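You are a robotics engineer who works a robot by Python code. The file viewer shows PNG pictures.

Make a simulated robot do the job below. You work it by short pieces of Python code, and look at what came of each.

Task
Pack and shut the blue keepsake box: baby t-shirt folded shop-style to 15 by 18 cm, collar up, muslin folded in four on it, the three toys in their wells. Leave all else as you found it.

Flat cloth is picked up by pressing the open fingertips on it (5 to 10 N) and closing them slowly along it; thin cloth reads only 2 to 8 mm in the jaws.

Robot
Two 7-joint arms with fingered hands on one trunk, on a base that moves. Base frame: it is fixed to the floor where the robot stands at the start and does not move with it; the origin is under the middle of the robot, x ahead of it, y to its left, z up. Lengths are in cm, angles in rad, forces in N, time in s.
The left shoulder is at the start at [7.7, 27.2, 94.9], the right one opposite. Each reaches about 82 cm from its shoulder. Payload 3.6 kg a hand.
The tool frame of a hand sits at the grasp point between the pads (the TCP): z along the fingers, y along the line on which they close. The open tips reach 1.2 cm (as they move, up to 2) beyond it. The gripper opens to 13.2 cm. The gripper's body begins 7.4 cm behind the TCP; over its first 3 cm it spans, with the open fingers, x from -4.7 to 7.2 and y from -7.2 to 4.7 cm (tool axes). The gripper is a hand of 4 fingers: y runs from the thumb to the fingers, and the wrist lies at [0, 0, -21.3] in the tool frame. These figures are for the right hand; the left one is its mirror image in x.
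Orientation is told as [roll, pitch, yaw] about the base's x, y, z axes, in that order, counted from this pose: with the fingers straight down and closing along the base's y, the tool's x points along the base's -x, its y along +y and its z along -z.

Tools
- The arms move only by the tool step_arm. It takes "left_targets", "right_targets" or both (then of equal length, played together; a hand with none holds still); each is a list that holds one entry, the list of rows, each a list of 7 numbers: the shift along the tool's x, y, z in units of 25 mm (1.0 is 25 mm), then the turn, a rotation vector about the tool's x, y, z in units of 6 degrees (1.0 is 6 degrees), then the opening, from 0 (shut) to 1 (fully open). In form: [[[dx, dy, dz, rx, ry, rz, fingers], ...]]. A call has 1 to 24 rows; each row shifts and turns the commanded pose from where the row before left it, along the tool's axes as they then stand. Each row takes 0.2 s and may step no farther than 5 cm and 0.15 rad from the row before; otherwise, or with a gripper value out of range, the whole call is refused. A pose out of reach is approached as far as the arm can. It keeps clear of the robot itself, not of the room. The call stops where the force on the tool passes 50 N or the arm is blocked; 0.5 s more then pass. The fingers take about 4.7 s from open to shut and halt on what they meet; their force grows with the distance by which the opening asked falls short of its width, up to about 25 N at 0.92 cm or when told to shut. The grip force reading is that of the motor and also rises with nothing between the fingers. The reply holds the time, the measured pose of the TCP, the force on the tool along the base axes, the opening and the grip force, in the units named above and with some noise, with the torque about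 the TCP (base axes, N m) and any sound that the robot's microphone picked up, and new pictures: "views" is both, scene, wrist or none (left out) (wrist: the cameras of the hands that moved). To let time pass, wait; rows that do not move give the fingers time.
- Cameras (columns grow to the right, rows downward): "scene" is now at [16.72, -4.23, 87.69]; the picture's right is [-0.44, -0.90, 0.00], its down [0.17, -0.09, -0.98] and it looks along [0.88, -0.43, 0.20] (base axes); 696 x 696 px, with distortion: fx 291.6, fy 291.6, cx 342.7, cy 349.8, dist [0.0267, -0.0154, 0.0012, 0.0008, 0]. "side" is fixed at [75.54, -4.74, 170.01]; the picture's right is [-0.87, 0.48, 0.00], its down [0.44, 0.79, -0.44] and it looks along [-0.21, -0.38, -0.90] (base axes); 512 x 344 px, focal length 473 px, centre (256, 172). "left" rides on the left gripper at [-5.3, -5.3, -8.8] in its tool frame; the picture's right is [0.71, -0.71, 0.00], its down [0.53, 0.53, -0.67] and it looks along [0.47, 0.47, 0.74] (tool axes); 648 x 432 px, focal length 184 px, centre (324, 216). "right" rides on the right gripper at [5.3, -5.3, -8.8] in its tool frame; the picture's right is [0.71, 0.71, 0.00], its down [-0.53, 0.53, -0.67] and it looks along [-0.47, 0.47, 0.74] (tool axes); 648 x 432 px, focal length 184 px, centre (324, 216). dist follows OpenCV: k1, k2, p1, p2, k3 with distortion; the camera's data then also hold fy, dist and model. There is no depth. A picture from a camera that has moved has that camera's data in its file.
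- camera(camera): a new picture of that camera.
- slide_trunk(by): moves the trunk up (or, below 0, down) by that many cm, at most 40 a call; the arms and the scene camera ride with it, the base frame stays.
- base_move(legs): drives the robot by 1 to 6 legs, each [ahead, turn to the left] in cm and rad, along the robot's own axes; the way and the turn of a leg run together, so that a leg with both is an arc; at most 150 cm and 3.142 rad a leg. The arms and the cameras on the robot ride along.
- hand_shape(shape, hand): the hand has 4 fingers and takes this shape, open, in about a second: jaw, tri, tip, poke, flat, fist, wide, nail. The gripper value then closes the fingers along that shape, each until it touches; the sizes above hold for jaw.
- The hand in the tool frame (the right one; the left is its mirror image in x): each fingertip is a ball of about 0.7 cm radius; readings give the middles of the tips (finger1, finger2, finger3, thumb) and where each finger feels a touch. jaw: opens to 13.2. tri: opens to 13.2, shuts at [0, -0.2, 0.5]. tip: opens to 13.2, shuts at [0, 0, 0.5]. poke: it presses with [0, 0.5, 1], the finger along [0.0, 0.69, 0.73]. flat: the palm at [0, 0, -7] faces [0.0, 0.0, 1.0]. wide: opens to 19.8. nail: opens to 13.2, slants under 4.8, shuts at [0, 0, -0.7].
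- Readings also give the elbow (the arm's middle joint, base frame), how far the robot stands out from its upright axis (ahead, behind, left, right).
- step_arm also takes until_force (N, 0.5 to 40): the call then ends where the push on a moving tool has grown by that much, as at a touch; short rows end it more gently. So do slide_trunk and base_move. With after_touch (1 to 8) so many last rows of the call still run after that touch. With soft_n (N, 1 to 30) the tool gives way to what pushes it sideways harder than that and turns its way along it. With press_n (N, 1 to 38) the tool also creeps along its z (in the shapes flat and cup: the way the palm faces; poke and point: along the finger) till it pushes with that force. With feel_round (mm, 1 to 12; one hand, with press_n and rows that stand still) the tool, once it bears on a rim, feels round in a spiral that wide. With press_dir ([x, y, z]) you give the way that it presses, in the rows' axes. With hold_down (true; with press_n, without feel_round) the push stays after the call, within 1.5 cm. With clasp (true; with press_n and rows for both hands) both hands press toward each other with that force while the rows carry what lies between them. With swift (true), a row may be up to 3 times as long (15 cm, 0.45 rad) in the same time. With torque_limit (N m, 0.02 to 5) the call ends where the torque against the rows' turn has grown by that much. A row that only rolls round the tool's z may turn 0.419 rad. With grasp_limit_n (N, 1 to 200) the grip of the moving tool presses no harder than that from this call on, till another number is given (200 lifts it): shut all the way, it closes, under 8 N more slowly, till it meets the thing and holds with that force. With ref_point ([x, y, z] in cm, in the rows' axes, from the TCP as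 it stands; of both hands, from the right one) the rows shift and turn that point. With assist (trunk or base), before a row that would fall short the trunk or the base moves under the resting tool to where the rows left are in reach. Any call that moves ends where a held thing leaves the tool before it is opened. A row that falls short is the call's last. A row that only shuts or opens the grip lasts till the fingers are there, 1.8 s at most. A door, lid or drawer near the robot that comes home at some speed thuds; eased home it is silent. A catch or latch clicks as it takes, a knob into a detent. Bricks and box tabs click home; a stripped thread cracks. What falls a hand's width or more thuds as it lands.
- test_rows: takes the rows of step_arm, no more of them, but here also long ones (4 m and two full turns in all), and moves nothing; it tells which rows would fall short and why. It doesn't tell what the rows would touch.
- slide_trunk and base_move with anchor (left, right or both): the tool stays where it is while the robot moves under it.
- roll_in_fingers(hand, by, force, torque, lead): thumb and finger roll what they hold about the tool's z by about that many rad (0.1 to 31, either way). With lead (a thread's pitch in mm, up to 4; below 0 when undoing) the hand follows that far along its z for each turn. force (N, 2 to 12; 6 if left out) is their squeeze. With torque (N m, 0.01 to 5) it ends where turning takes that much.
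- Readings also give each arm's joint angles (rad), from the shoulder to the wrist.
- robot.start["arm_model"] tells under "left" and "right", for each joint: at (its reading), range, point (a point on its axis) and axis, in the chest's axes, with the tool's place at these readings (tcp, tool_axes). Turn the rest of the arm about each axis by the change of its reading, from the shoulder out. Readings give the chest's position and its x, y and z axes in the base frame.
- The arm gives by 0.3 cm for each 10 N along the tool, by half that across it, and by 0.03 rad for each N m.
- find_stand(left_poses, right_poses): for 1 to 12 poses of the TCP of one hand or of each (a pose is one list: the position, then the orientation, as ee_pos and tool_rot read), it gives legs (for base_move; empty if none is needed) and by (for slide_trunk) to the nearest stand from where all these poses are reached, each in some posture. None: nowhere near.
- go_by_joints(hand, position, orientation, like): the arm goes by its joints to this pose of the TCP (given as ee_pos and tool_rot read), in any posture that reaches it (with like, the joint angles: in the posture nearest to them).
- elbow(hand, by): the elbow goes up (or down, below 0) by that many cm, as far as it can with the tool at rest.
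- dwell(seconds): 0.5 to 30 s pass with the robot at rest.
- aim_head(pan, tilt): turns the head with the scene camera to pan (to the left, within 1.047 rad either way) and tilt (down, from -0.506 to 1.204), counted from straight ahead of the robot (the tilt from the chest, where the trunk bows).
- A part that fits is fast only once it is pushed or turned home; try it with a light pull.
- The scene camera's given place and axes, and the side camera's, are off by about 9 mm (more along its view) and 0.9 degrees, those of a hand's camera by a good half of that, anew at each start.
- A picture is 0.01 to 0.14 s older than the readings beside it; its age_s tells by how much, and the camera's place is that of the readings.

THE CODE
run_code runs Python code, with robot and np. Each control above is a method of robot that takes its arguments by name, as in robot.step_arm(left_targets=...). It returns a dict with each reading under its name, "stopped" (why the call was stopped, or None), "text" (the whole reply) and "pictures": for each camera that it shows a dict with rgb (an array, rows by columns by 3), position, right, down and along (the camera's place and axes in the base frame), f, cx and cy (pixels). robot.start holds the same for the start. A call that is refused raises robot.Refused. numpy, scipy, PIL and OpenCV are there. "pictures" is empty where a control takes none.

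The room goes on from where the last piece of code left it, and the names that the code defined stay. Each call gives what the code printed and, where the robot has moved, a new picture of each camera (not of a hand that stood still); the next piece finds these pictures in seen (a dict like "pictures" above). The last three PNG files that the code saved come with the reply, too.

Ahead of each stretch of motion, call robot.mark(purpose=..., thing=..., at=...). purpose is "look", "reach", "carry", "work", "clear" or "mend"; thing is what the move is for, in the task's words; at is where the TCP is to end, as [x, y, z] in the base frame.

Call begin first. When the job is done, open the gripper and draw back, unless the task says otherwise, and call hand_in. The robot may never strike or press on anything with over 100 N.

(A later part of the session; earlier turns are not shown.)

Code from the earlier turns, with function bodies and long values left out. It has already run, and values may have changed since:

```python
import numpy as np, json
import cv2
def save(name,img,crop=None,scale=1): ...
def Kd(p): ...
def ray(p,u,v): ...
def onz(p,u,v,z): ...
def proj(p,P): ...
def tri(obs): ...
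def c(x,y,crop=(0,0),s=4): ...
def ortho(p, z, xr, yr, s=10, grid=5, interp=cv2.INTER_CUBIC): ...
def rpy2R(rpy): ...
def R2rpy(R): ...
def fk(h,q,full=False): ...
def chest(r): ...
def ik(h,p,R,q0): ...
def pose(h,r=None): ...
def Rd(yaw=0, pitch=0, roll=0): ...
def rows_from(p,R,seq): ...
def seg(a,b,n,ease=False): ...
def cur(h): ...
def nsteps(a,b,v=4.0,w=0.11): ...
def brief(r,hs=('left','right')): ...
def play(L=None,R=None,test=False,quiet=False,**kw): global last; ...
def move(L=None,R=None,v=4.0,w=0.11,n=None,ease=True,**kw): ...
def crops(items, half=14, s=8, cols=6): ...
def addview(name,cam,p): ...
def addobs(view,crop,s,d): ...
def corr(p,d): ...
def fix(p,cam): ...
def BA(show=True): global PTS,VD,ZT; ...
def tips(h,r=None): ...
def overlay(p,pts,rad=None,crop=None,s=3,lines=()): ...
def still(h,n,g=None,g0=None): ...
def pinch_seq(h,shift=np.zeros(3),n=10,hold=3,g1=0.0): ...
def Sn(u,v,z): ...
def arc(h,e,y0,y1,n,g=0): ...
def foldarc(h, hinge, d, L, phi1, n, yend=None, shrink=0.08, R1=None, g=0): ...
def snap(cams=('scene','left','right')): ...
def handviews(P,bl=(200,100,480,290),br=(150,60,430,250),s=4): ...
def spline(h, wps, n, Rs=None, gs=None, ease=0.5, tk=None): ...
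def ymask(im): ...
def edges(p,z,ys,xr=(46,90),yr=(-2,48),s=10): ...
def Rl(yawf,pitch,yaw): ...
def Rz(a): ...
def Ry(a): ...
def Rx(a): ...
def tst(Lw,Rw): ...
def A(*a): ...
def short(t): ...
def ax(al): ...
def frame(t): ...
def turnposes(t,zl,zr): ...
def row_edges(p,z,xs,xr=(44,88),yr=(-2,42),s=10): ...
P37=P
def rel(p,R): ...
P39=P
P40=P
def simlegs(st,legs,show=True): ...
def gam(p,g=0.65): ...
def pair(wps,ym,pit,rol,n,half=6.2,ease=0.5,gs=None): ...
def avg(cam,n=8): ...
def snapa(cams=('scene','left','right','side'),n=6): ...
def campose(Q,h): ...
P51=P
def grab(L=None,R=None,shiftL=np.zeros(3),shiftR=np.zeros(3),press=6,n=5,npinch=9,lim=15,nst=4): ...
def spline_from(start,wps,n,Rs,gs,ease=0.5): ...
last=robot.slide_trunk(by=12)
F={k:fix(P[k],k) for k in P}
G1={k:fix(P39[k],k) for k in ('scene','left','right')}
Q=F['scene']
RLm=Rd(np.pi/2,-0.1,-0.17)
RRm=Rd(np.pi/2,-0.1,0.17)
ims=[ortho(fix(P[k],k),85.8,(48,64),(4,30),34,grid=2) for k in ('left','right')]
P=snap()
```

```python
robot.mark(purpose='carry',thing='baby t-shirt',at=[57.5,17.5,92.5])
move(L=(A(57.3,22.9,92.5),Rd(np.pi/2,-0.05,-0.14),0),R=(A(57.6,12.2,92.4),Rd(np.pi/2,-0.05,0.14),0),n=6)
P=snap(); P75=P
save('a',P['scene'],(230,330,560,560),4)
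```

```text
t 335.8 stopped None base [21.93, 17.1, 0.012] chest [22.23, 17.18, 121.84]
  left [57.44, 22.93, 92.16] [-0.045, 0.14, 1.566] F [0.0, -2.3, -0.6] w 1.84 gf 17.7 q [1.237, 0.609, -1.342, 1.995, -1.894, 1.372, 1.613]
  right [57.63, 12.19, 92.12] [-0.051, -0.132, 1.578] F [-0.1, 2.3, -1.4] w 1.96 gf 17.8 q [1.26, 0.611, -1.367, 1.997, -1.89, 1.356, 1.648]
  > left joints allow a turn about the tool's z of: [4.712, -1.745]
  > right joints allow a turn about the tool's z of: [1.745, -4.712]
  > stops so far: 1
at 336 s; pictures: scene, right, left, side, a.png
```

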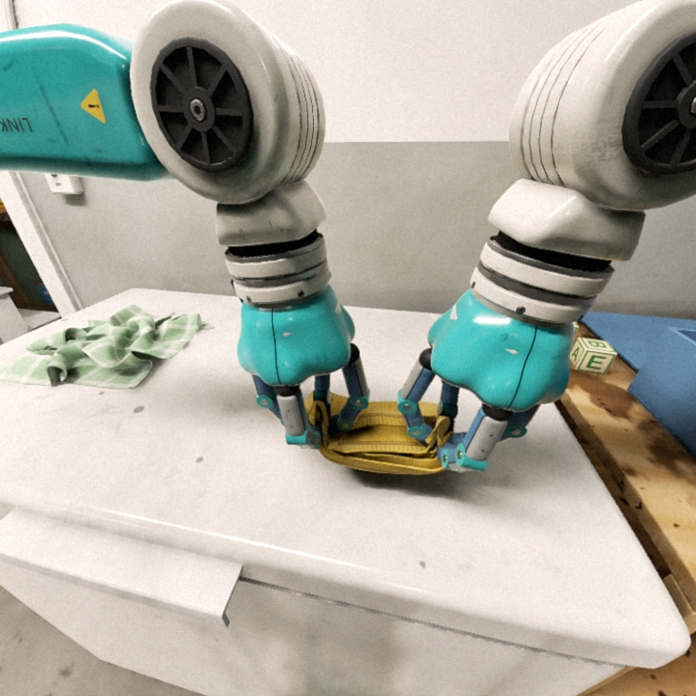

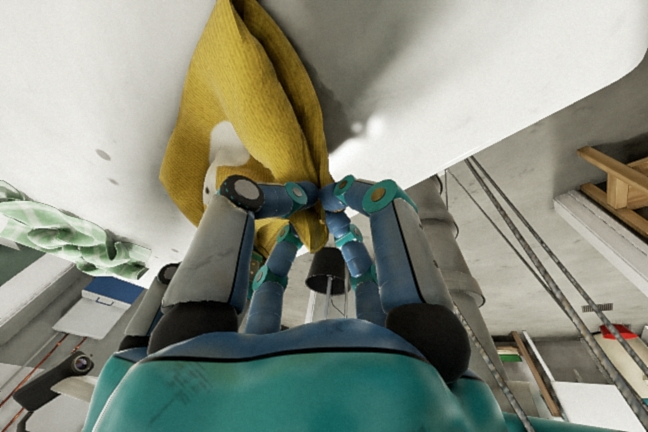

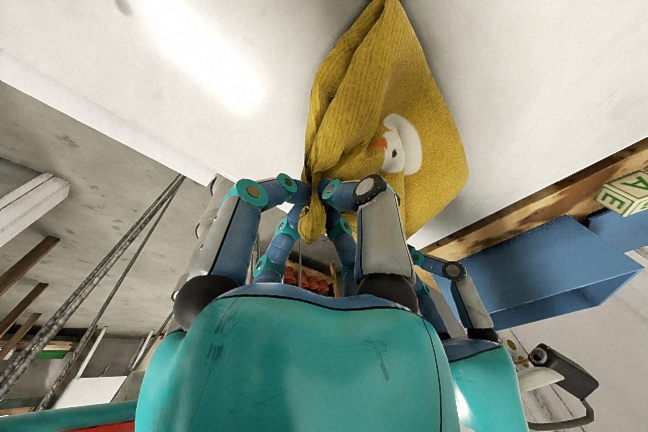

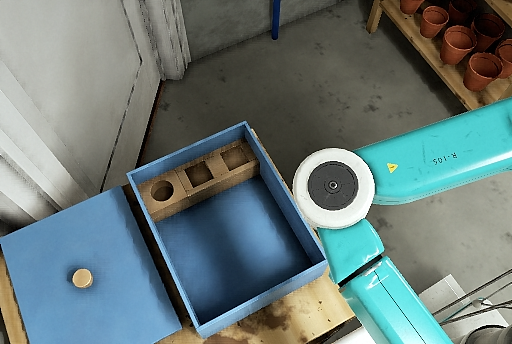

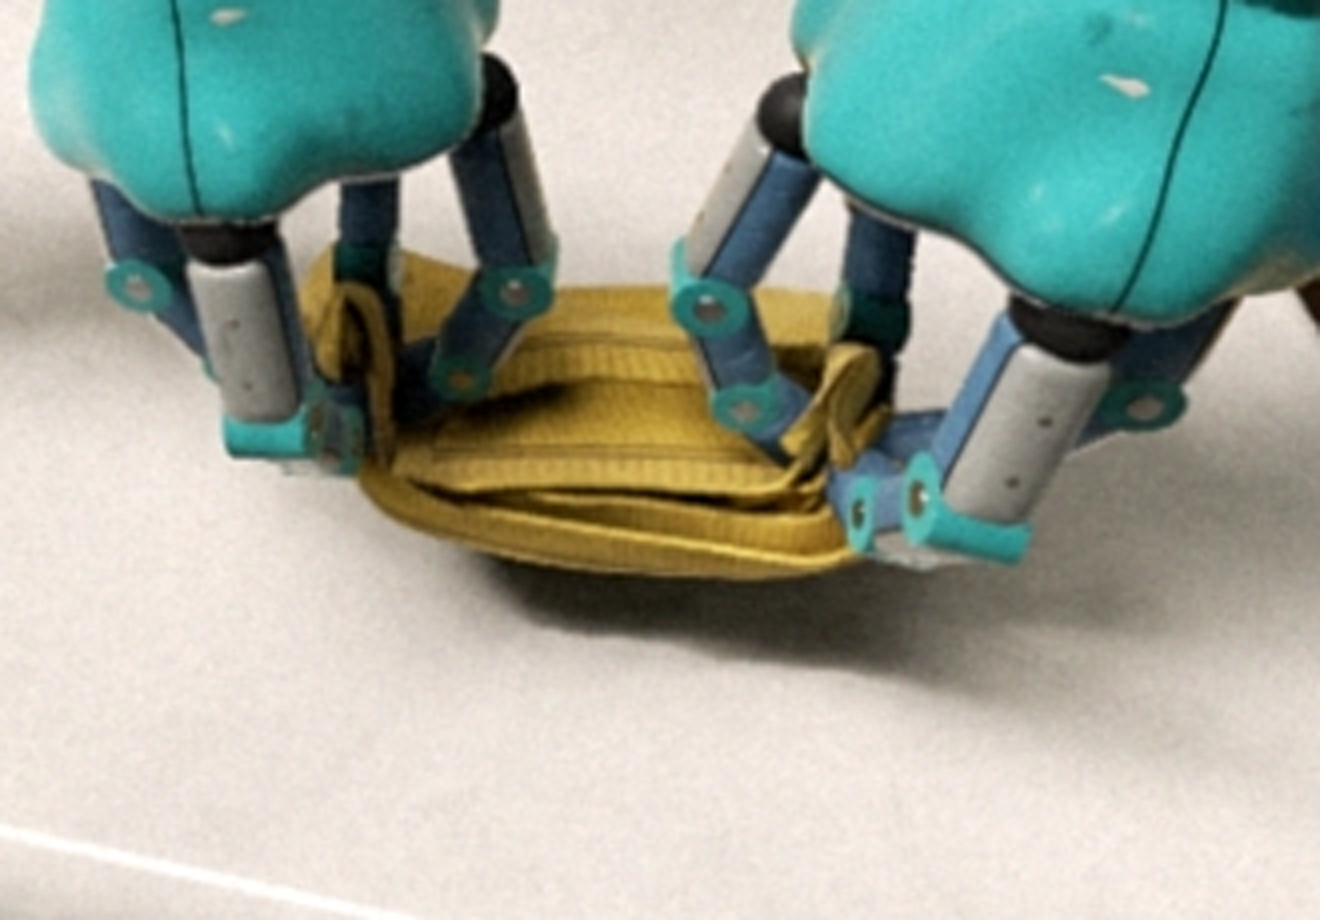

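```python
P76=snapa(('scene','left','right','side'),4)
save('a',P76['scene'],(150,200,550,600),2.2)
save('b',np.vstack([P76['left']['rgb'],P76['right']['rgb']]),None,1.3)
save('c',P76['side'],None,2)
brief(last)
print(last['left_fingertips'],last['right_fingertips'])
```

```text
t 335.8 stopped None base [21.93, 17.1, 0.012] chest [22.23, 17.18, 121.84]
  left [57.44, 22.93, 92.16] [-0.045, 0.14, 1.566] F [0.0, -2.3, -0.6] w 1.84 gf 17.7 q [1.237, 0.609, -1.342, 1.995, -1.894, 1.372, 1.613]
  right [57.63, 12.19, 92.12] [-0.051, -0.132, 1.578] F [-0.1, 2.3, -1.4] w 1.96 gf 17.8 q [1.26, 0.611, -1.367, 1.997, -1.89, 1.356, 1.648]
  > left joints allow a turn about the tool's z of: [4.712, -1.745]
  > right joints allow a turn about the tool's z of: [1.745, -4.712]
  > stops so far: 1
[[-0.93, -0.09, 0.22], [0.0, 0.8, 0.28], [0.97, 0.01, 0.31], [0.03, -1.17, 0.3]] [[0.84, -0.01, 0.07], [-0.04, 0.96, 0.15], [-1.15, -0.01, 0.21], [0.05, -1.11, 0.21]]
at 336 s; pictures: a.png, b.png, c.png
```

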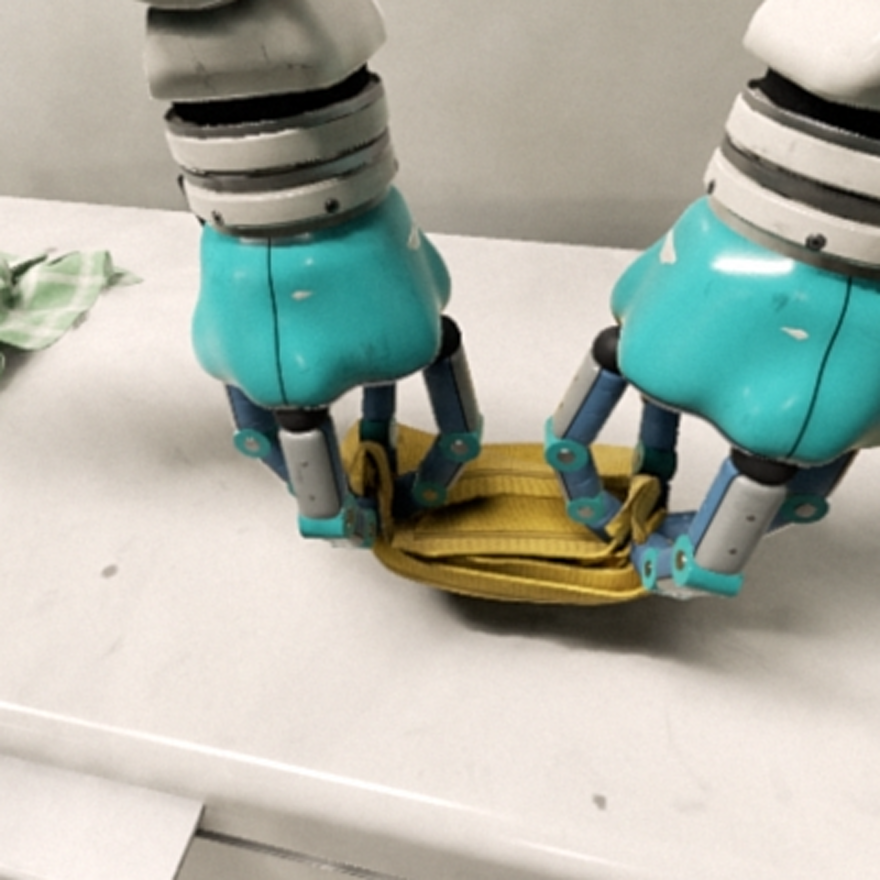

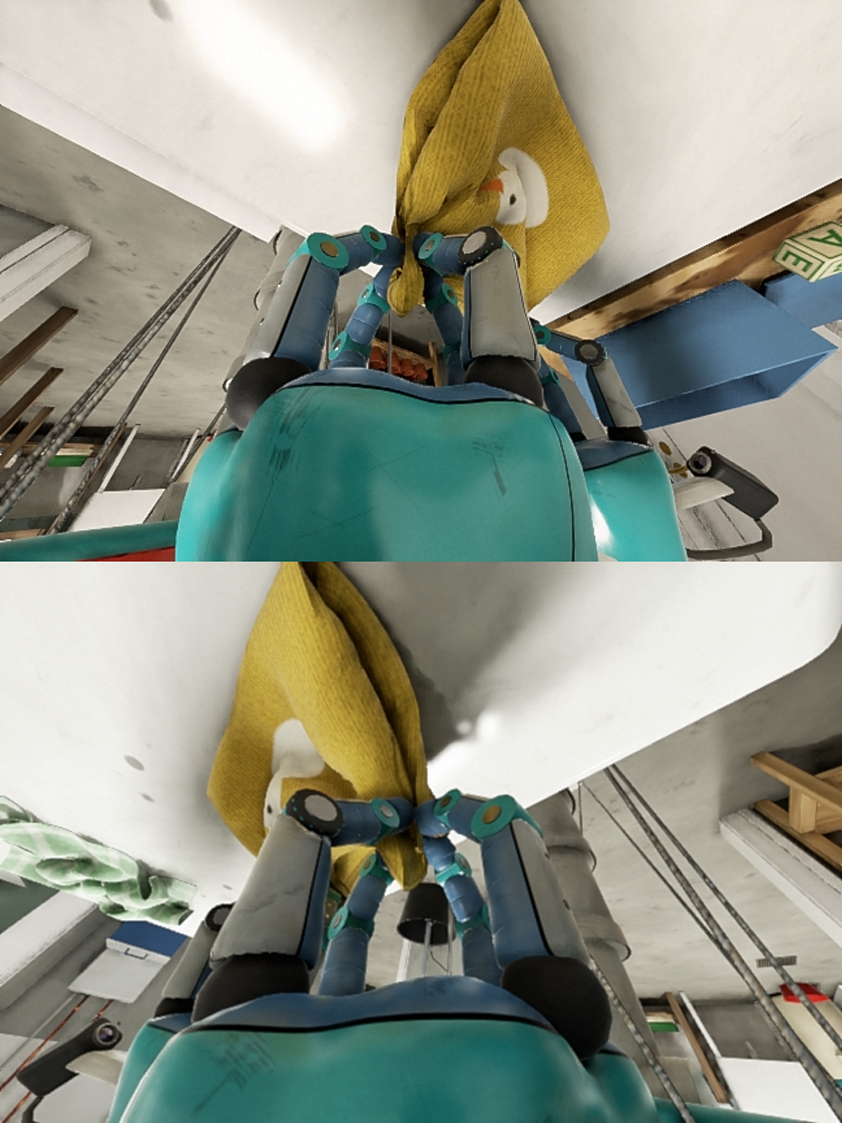

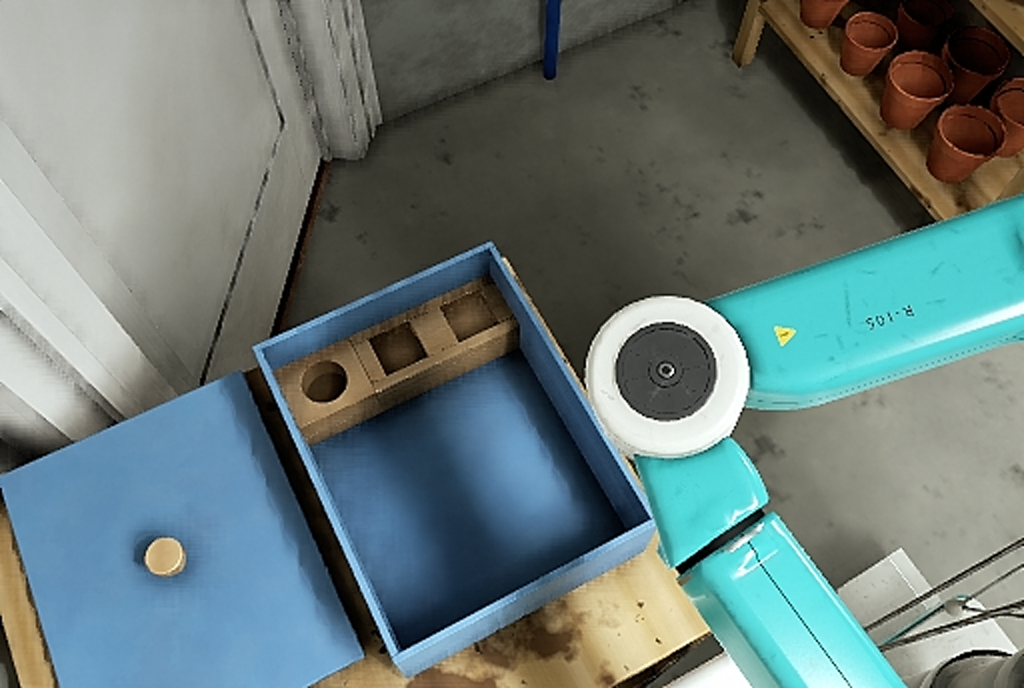

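```python
def pair2(wps,ym,pit,n,half=5.2,rol=0.14,ease=0.5,gs=None,yaw=np.pi/2):
    out=[]
    hs=half if hasattr(half,'__len__') else [half]*len(wps)
    rs=rol if hasattr(rol,'__len__') else [rol]*len(wps)
    for h,sg in (('left',1),('right',-1)):
        out.append(spline(h,[A(w[0],y+sg*hh,w[1]) for w,y,hh in zip(wps,ym,hs)],n,Rs=[Rd(yaw,p,-sg*r) for p,r in zip(pit,rs)],ease=ease,gs=gs))
    return out
Lw,Rw=pair2([(60,102),(63.5,114)],[17.5,17.5],[-0.1,-0.15],10,half=5.2)
print(short(tst(Lw,Rw)))
robot.mark(purpose='carry',thing='baby t-shirt',at=[63.5,17.5,114])
play(Lw,Rw)
P77=snapa(('scene','left','right'),4)
save('a',P77['scene'],(150,200,550,600),2.2)
save('b',np.vstack([P77['left']['rgb'],P77['right']['rgb']]),None,1.3)
```

```text
every row is in reach
t 338.4 stopped None base [21.93, 17.1, 0.012] chest [22.25, 17.15, 122.06]
  left [63.46, 22.63, 114.05] [-0.149, 0.133, 1.551] F [-0.1, -1.3, -0.9] w 1.84 gf 18.0 q [1.6, 0.681, -1.049, 1.841, -1.517, 1.628, 1.48]
  right [63.57, 12.2, 113.96] [-0.148, -0.143, 1.588] F [0.1, 1.3, -1.3] w 1.92 gf 18.0 q [1.616, 0.712, -1.08, 1.861, -1.499, 1.59, 1.504]
  > left joints allow a turn about the tool's z of: [4.363, -1.571]
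  > right joints allow a turn about the tool's z of: [1.396, -4.363]
  > stops so far: 1
at 339 s; pictures: scene, right, left, side, a.png, b.png
```

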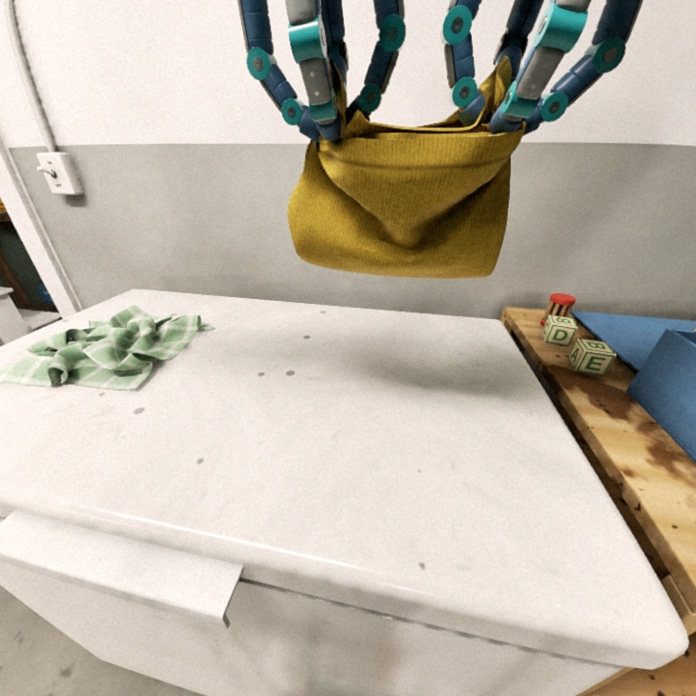

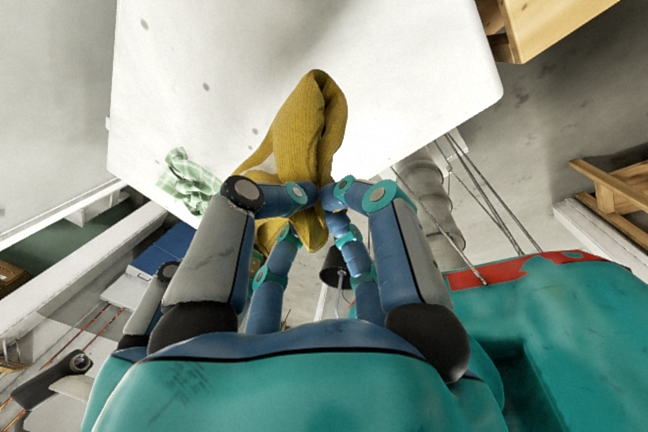

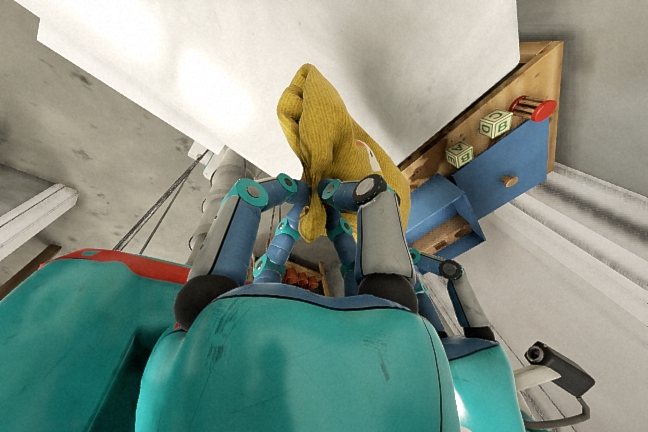

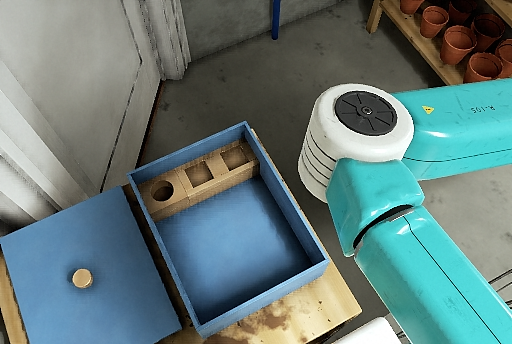

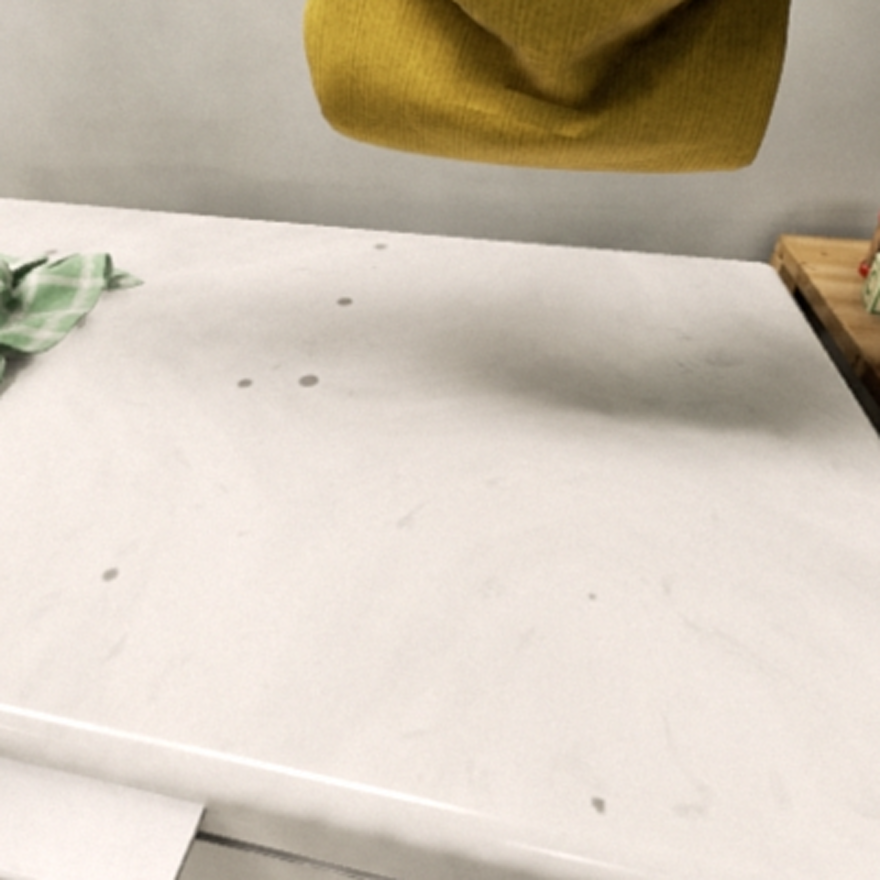

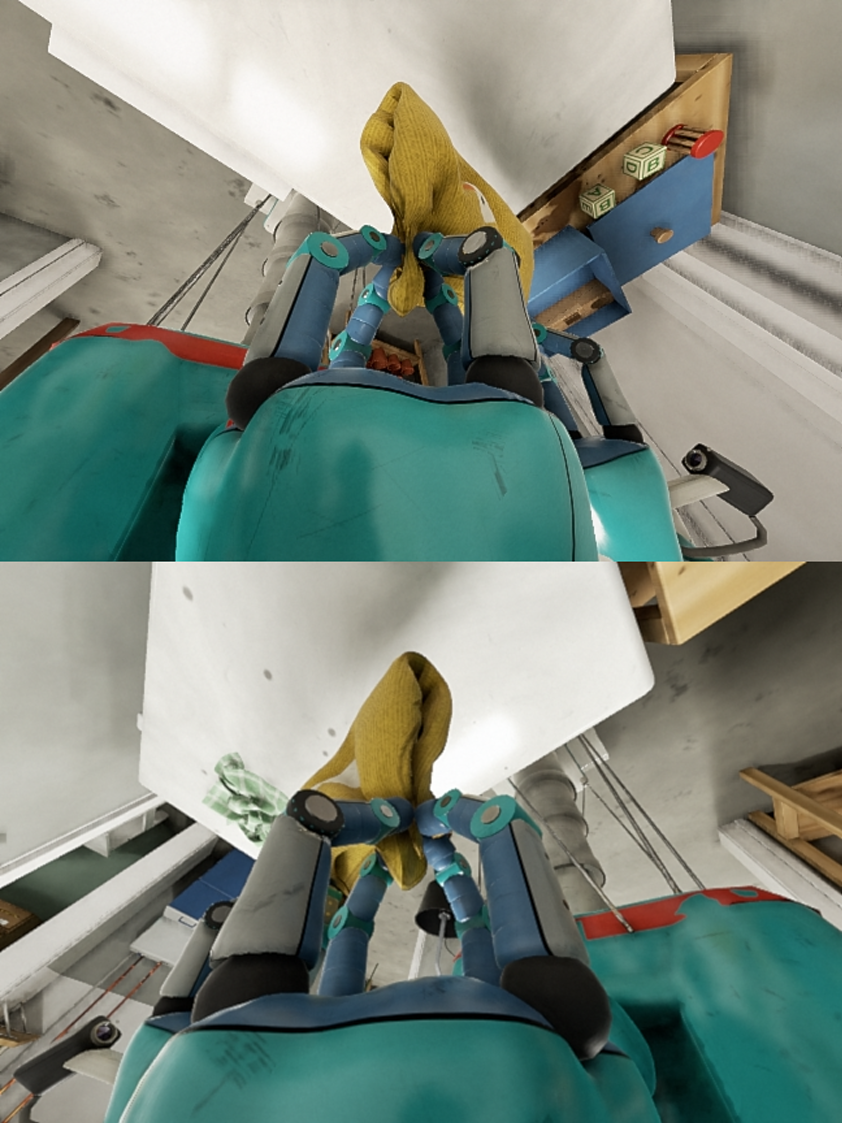

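```python
S=fix(P77['scene'],'scene');Lc=fix(P77['left'],'left');Rc=fix(P77['right'],'right')
print(tri([(S,299,258),(Lc,308,64)]))
print(tri([(S,492,274),(Rc,316,69)]))
print(tri([(S,289,210),(Lc,290,90)]))
for X in [(66,25.5,100),(66,9,100)]:
    print(proj(S,X),proj(Lc,X),proj(Rc,X))
save('a',P77['scene'],(240,20,580,320),3)
save('b',handviews(P77,(200,40,480,260),(170,40,450,260),3))
print(S['position'])
```

```text
(array([ 69.27,  26.87, 103.52]), [0.44, 0.44])
(array([ 69.26,   9.17, 103.1 ]), [0.81, 0.81])
(array([ 67.13,  27.13, 108.12]), [0.13, 0.13])
[[309.86 302.34]] [[289.56  99.03]] [[269.25 178.09]]
[[485.41 314.82]] [[371.76 180.56]] [[354.01  91.  ]]
[ 39.73  18.08 111.21]
at 339 s; pictures: a.png, b.png
```

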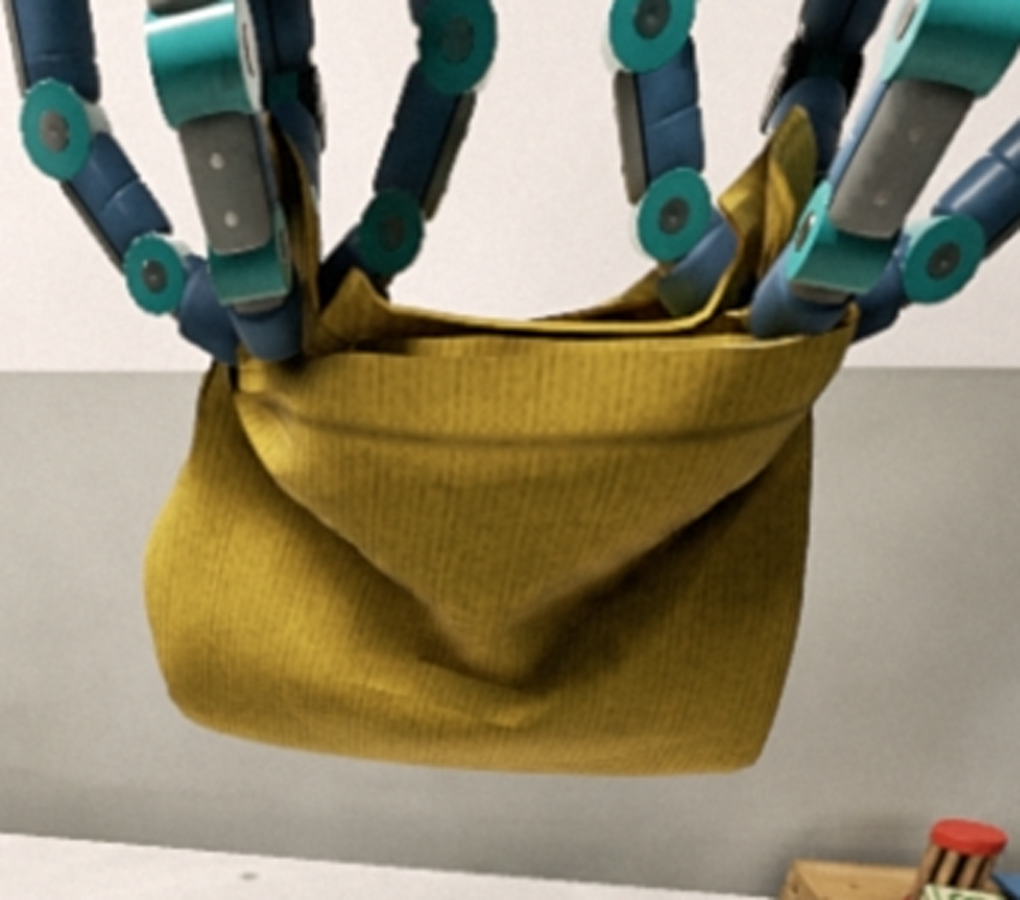

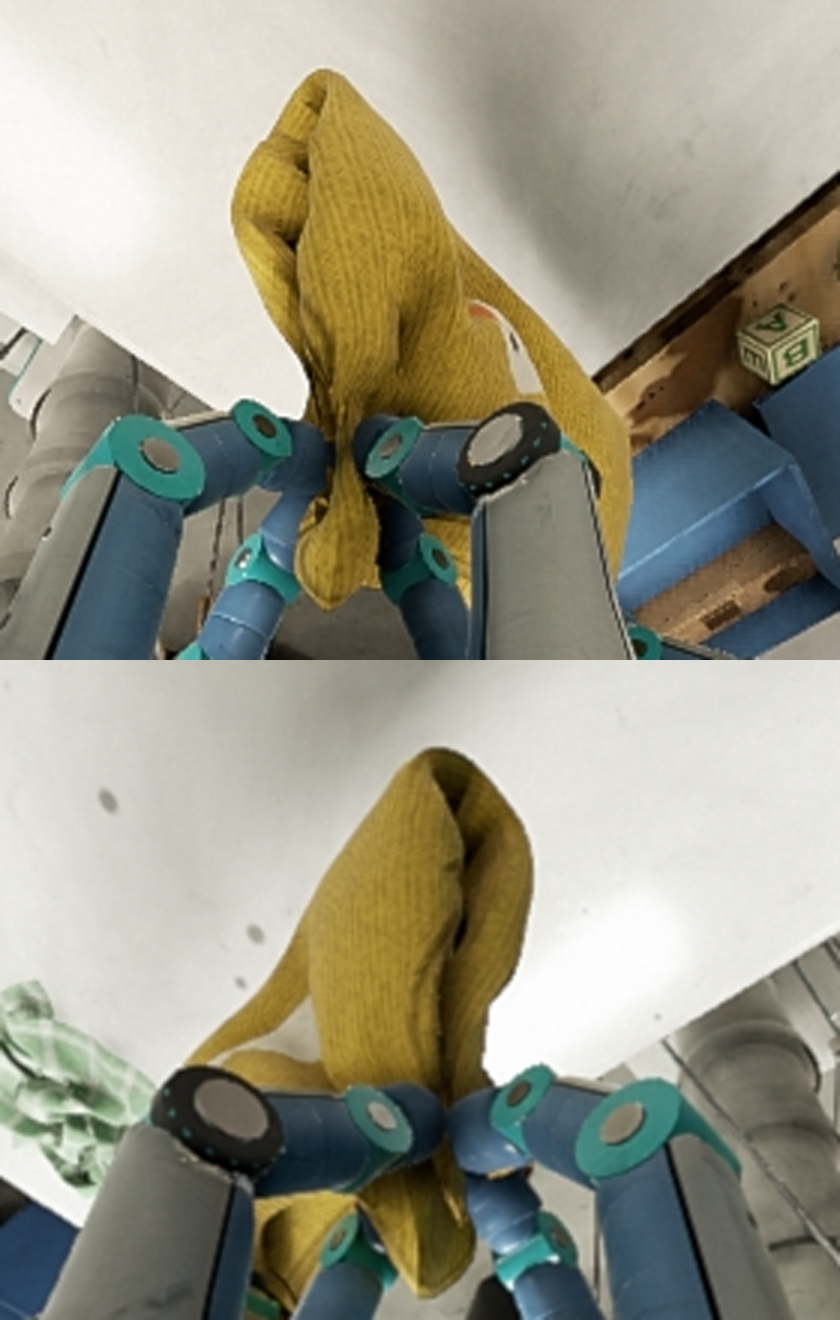

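```python
from scipy.optimize import minimize
FP=np.array([(25,24),(25,-24),(-25,24),(-25,-24),(25,0),(0,24),(0,-24),(25,12),(25,-12),(12,24),(-12,24),(12,-24),(-12,-24),(-25,0)],float)
def roll_legs(st,legs,n=30):
    x,y,th=st; out=[]
    for s,a in legs:
        for k in range(n):
            th+=a/(2*n); x+=s/n*np.cos(th); y+=s/n*np.sin(th); th+=a/(2*n); out.append((x,y,th))
    return np.array(out)
def clear_of(tr):
    c,s=np.cos(tr[:,2:3]),np.sin(tr[:,2:3])
    px=tr[:,0:1]+FP[:,0]*c-FP[:,1]*s; py=tr[:,1:2]+FP[:,0]*s+FP[:,1]*c
    def bx(x0,y0,y1):
        dx=x0-px; dy=np.maximum(y0-py,py-y1)
        return np.where((dx>0)|(dy>0),np.hypot(np.maximum(dx,0),np.maximum(dy,0)),np.maximum(dx,dy))
    d=np.minimum(bx(49.5,-4,82),bx(52,-50,-7)); d=np.minimum(d,px+40); d=np.minimum(d,py+90)
    return d.min(1)
def plan_legs(st,goal,inits,cmin=2.6):
    best=[]
    for x0 in inits:
        def cost(v):
            L=v.reshape(-1,2); tr=roll_legs(st,L); e=tr[-1]-goal
            return np.abs(L[:,0]).sum()*0.1+np.abs(L[:,1]).sum()*3+e[0]**2*5+e[1]**2*5+(e[2]*60)**2*5+30*(np.maximum(cmin-clear_of(tr),0)**2).sum()
        sc=np.tile([10,0.4],len(x0))
        r=minimize(lambda u:cost(u*sc),np.array(x0,float).ravel()/sc,method='BFGS',options=dict(maxiter=300))
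        L=(r.x*sc).reshape(-1,2); tr=roll_legs(st,L)
        print(np.round(L,2).tolist(),'end',tr[-1].round(2),'clear',clear_of(tr).min().round(1),'cost',round(r.fun,1),'xmin',tr[:,0].min().round(1))
        best.append((r.fun,L))
    return best
b=plan_legs((21.93,17.1,0.012),np.array([20,-28,0]),[[[-25,1.2],[-35,0],[25,-1.2]],[[-25,-1.2],[35,0],[25,1.2]],[[-25,1.2],[-30,-0.7],[25,-0.5]],[[-50,1.0],[-10,-0.5],[45,-0.5]]])
```

```text
[[-41.31, 1.67], [-38.0, -0.0], [30.51, -1.68]] end [ 19.98 -27.99   0.  ] clear 2.6 cost 21.1 xmin -2.5
[[-28.79, -1.39], [55.74, -0.02], [11.96, 1.39]] end [ 20.01 -28.02  -0.  ] clear 2.6 cost 18.1 xmin 1.4
[[-58.17, 2.07], [-4.5, -2.08], [24.19, -0.0]] end [ 19.99 -27.96  -0.  ] clear 2.6 cost 21.1 xmin -5.9
[[-37.68, 1.5], [-45.73, -0.0], [38.9, -1.51]] end [ 19.99 -27.97   0.  ] clear 2.6 cost 21.3 xmin -5.8
at 339 s; pictures: none, as the robot has not moved
```

```python
legs=[[-28.8,-1.39],[55.5,-0.02],[11.0,1.40]]
tr=roll_legs((21.93,17.1,0.012),legs); c=clear_of(tr)
print(tr[[29,59,89]].round(2),c[:30].min(),c[30:60].min(),c[60:].min(),c[:30:3].round(1))
print([l for l in last['text'].split('\n') if l.startswith('stands')])
```

```text
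[[  1.34  33.85  -1.38]
 [ 11.43 -20.72  -1.4 ]
 [ 19.19 -27.23   0.  ]] 2.6047117675080287 12.626355961857264 3.0715422744627787 [ 2.7  2.6  3.   3.9  5.2  7.   9.2 10.5 10.6 11.7]
['stands out: [48.0, 25.0, 42.0, 42.0]']
at 339 s; pictures: none, as the robot has not moved
```

```python
legs=[[-10,-0.22],[-12,-1.2],[48.0,0.0],[11.0,1.408]]
tr=roll_legs((21.93,17.1,0.012),legs); c=clear_of(tr)
print(tr[[29,59,89,119]].round(2),[c[i:i+30].min().round(1) for i in (0,30,60,90)],c[:30:3].round(1))
assert c.min()>2.5 and abs(tr[-1,1]+28)<2
robot.mark(purpose='carry',thing='baby t-shirt',at=[60.5,-28,114])
last=robot.base_move(legs=legs); brief(last)
P78=snapa(('scene','left','right','side'),4)
save('a',P78['scene'],None,1.4)
save('b',P78['side'],None,2)
```

```text
[[ 12.    18.08  -0.21]
 [  4.19  26.24  -1.41]
 [ 11.97 -21.12  -1.41]
 [ 19.68 -27.67  -0.  ]] [np.float64(2.8), np.float64(6.8), np.float64(12.3), np.float64(2.5)] [2.8 3.5 4.  4.5 5.  5.5 6.  6.6 7.1 7.7]
t 348.9 stopped None base [19.88, -31.69, -0.03] chest [19.95, -31.75, 122.05]
  left [61.32, -27.95, 114.05] [-0.154, 0.133, 1.506] F [-0.2, -1.0, -1.0] w 1.78 gf 18.1 q [1.599, 0.686, -1.049, 1.852, -1.52, 1.625, 1.484]
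  right [61.04, -38.35, 114.04] [-0.148, -0.143, 1.551] F [0.3, 0.8, -1.2] w 1.72 gf 18.5 q [1.618, 0.707, -1.079, 1.855, -1.499, 1.59, 1.496]
  > stops so far: 1
at 349 s; pictures: scene, right, left, side, a.png, b.png
```

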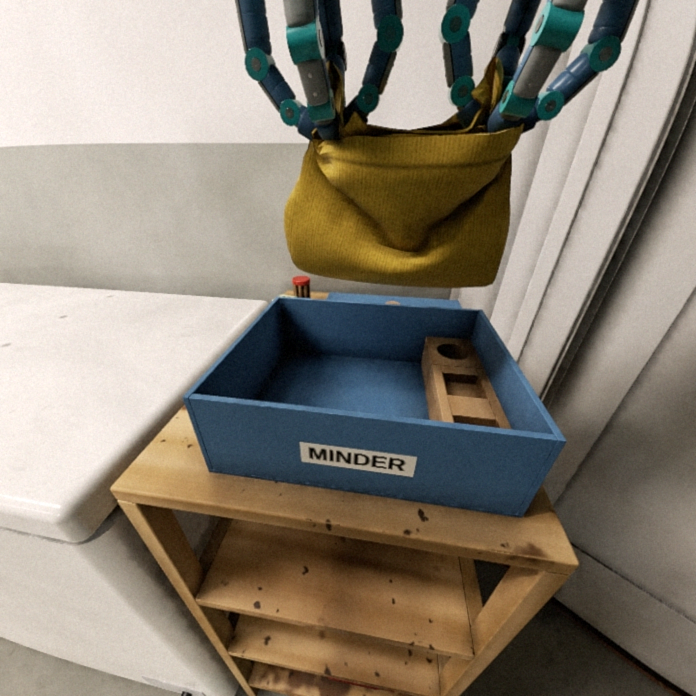

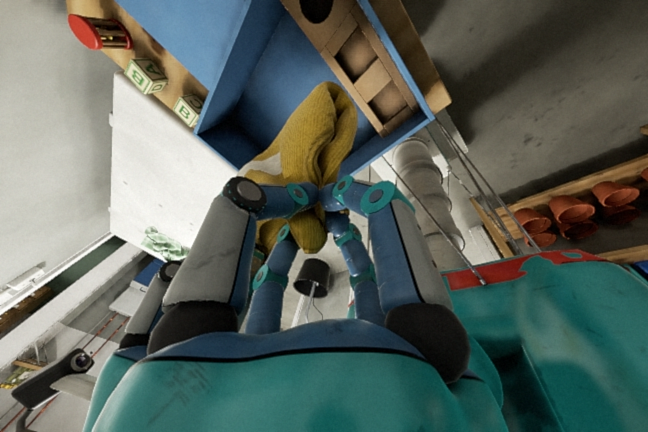

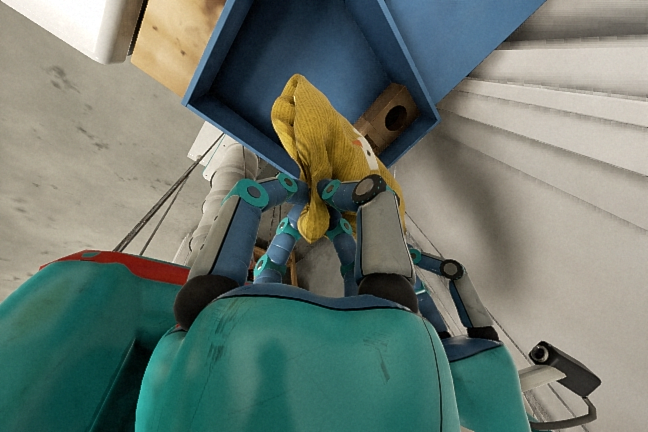

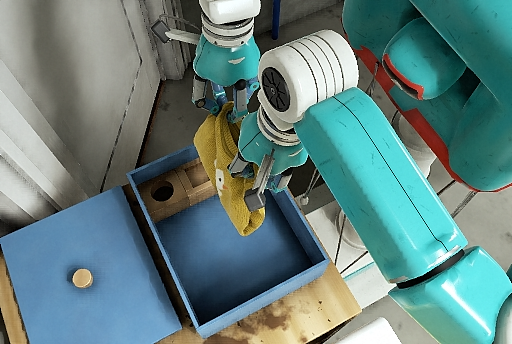

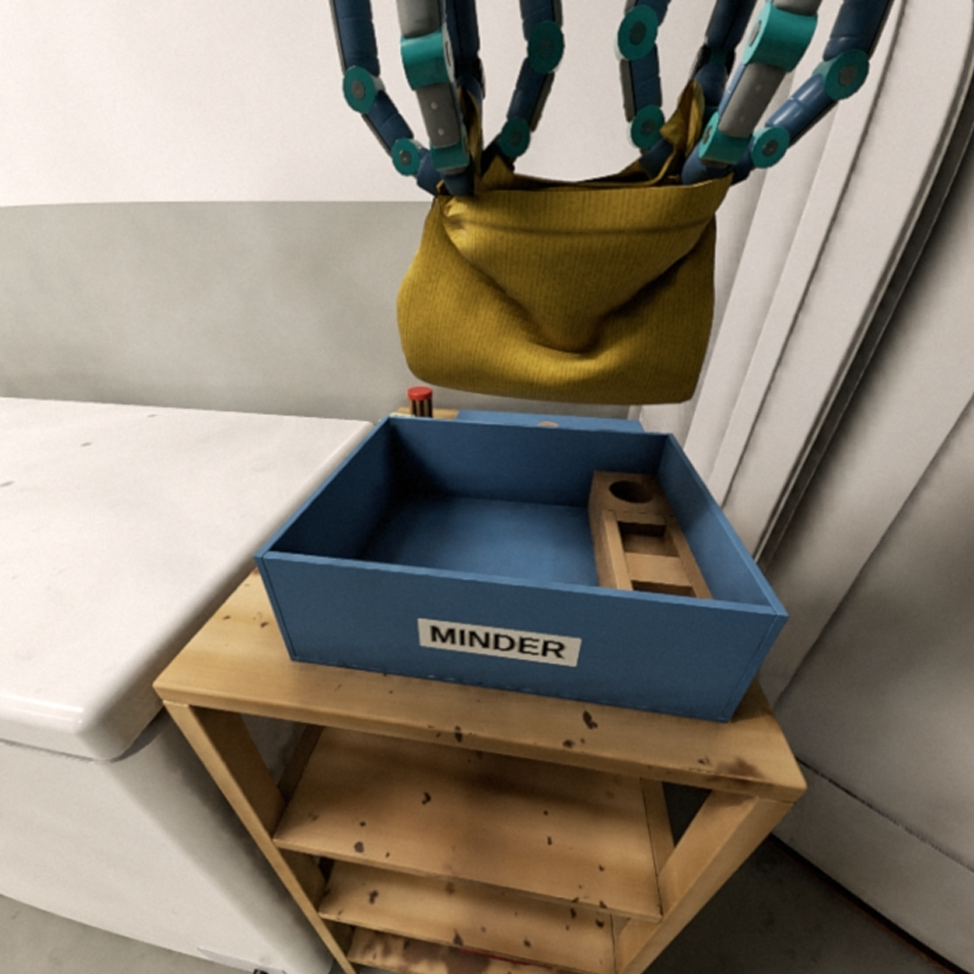

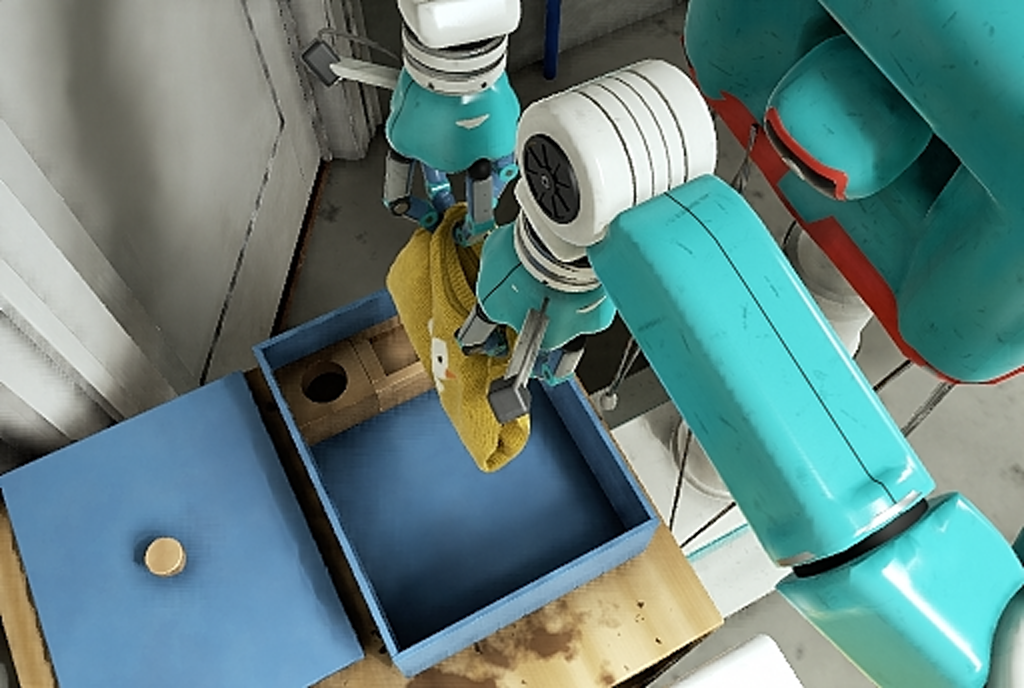

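```python
S=fix(P78['scene'],'scene');Lc=fix(P78['left'],'left');Rc=fix(P78['right'],'right');Sd=fix(P78['side'],'side')
print('L crease',tri([(S,297,267),(Lc,297,75),(Sd,244,235)]))
print('R crease',tri([(S,493,284),(Rc,330,82)]))
print('L bulge',tri([(S,284,220),(Lc,283,100),(Sd,256,222)]))
for nm,(u,v) in dict(nl=(184,398),nr=(566,440),fl=(276,296),fr=(482,310)).items(): print(nm,onz(S,u,v,94.7).round(1))
print('left cam rim',onz(Lc,181,103,94.7).round(1),onz(Lc,440,120,94.7).round(1))
print('right cam rim',onz(Rc,195,132,94.7).round(1),onz(Rc,434,118,94.7).round(1))
print(last['left_fingertips'],last['right_fingertips'])
```

```text
L crease (array([ 66.19, -23.96, 102.93]), [0.3, 0.18, 0.18])
R crease (array([ 65.29, -41.55, 102.55]), [0.82, 0.82])
L bulge (array([ 64.39, -23.56, 107.46]), [0.24, 0.11, 0.14])
nl [ 54.7 -16.3  94.7]
nr [ 54.  -46.   94.7]
fl [ 78.3 -16.7  94.7]
fr [ 77.2 -46.6  94.7]
left cam rim [ 54.8 -16.1  94.7] [ 77.4 -46.5  94.7]
right cam rim [ 78.  -17.4  94.7] [ 54.  -46.   94.7]
[[-0.93, -0.09, 0.22], [-0.01, 0.68, 0.05], [0.97, 0.01, 0.31], [-0.05, -1.06, 0.32]] [[0.69, -0.05, 0.16], [0.02, 1.0, 0.25], [-1.12, 0.04, 0.26], [0.02, -1.0, 0.17]]
at 349 s; pictures: none, as the robot has not moved
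```

```python
def pair3(wps,ym,pit,n,half=5.2,rol=0.14,ease=0.5,gs=None,th=-0.02):
    out=[]
    hs=half if hasattr(half,'__len__') else [half]*len(wps)
    rs=rol if hasattr(rol,'__len__') else [rol]*len(wps)
    for h,sg in (('left',1),('right',-1)):
        out.append(spline(h,[A(w[0]-sg*hh*np.sin(th),y+sg*hh,w[1]) for w,y,hh in zip(wps,ym,hs)],n,Rs=[Rd(np.pi/2+th,p,-sg*r) for p,r in zip(pit,rs)],ease=ease,gs=gs))
    return out
Lw,Rw=pair3([(66.5,108),(69.3,99.0)],[-29.3,-28.8],[-0.2,-0.25],10)
print(short(tst(Lw,Rw)))
robot.mark(purpose='carry',thing='baby t-shirt',at=[60.8,-28.8,89])
play(Lw,Rw)
P79=snapa(('scene','left','right','side'),3)
save('a',P79['scene'],(150,100,600,500),2.2)
save('b',P79['side'],(100,60,400,344),3)
```

```text
every row is in reach
t 355.6 stopped None base [19.87, -31.7, -0.03] chest [19.99, -31.73, 122.05]
  left [69.47, -23.63, 98.91] [-0.255, 0.129, 1.52] F [-0.3, -1.1, -1.1] w 1.78 gf 18.4 q [1.323, 0.712, -1.222, 1.751, -1.892, 1.363, 1.306]
  right [69.29, -33.92, 98.97] [-0.246, -0.145, 1.586] F [0.4, 1.0, -0.9] w 1.72 gf 18.0 q [1.443, 0.475, -1.299, 1.546, -1.854, 1.321, 1.347]
  > left joints allow a turn about the tool's z of: [4.363, -2.094]
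  > right joints allow a turn about the tool's z of: [2.269, -4.363]
  > stops so far: 1
at 356 s; pictures: scene, right, left, side, a.png, b.png
```

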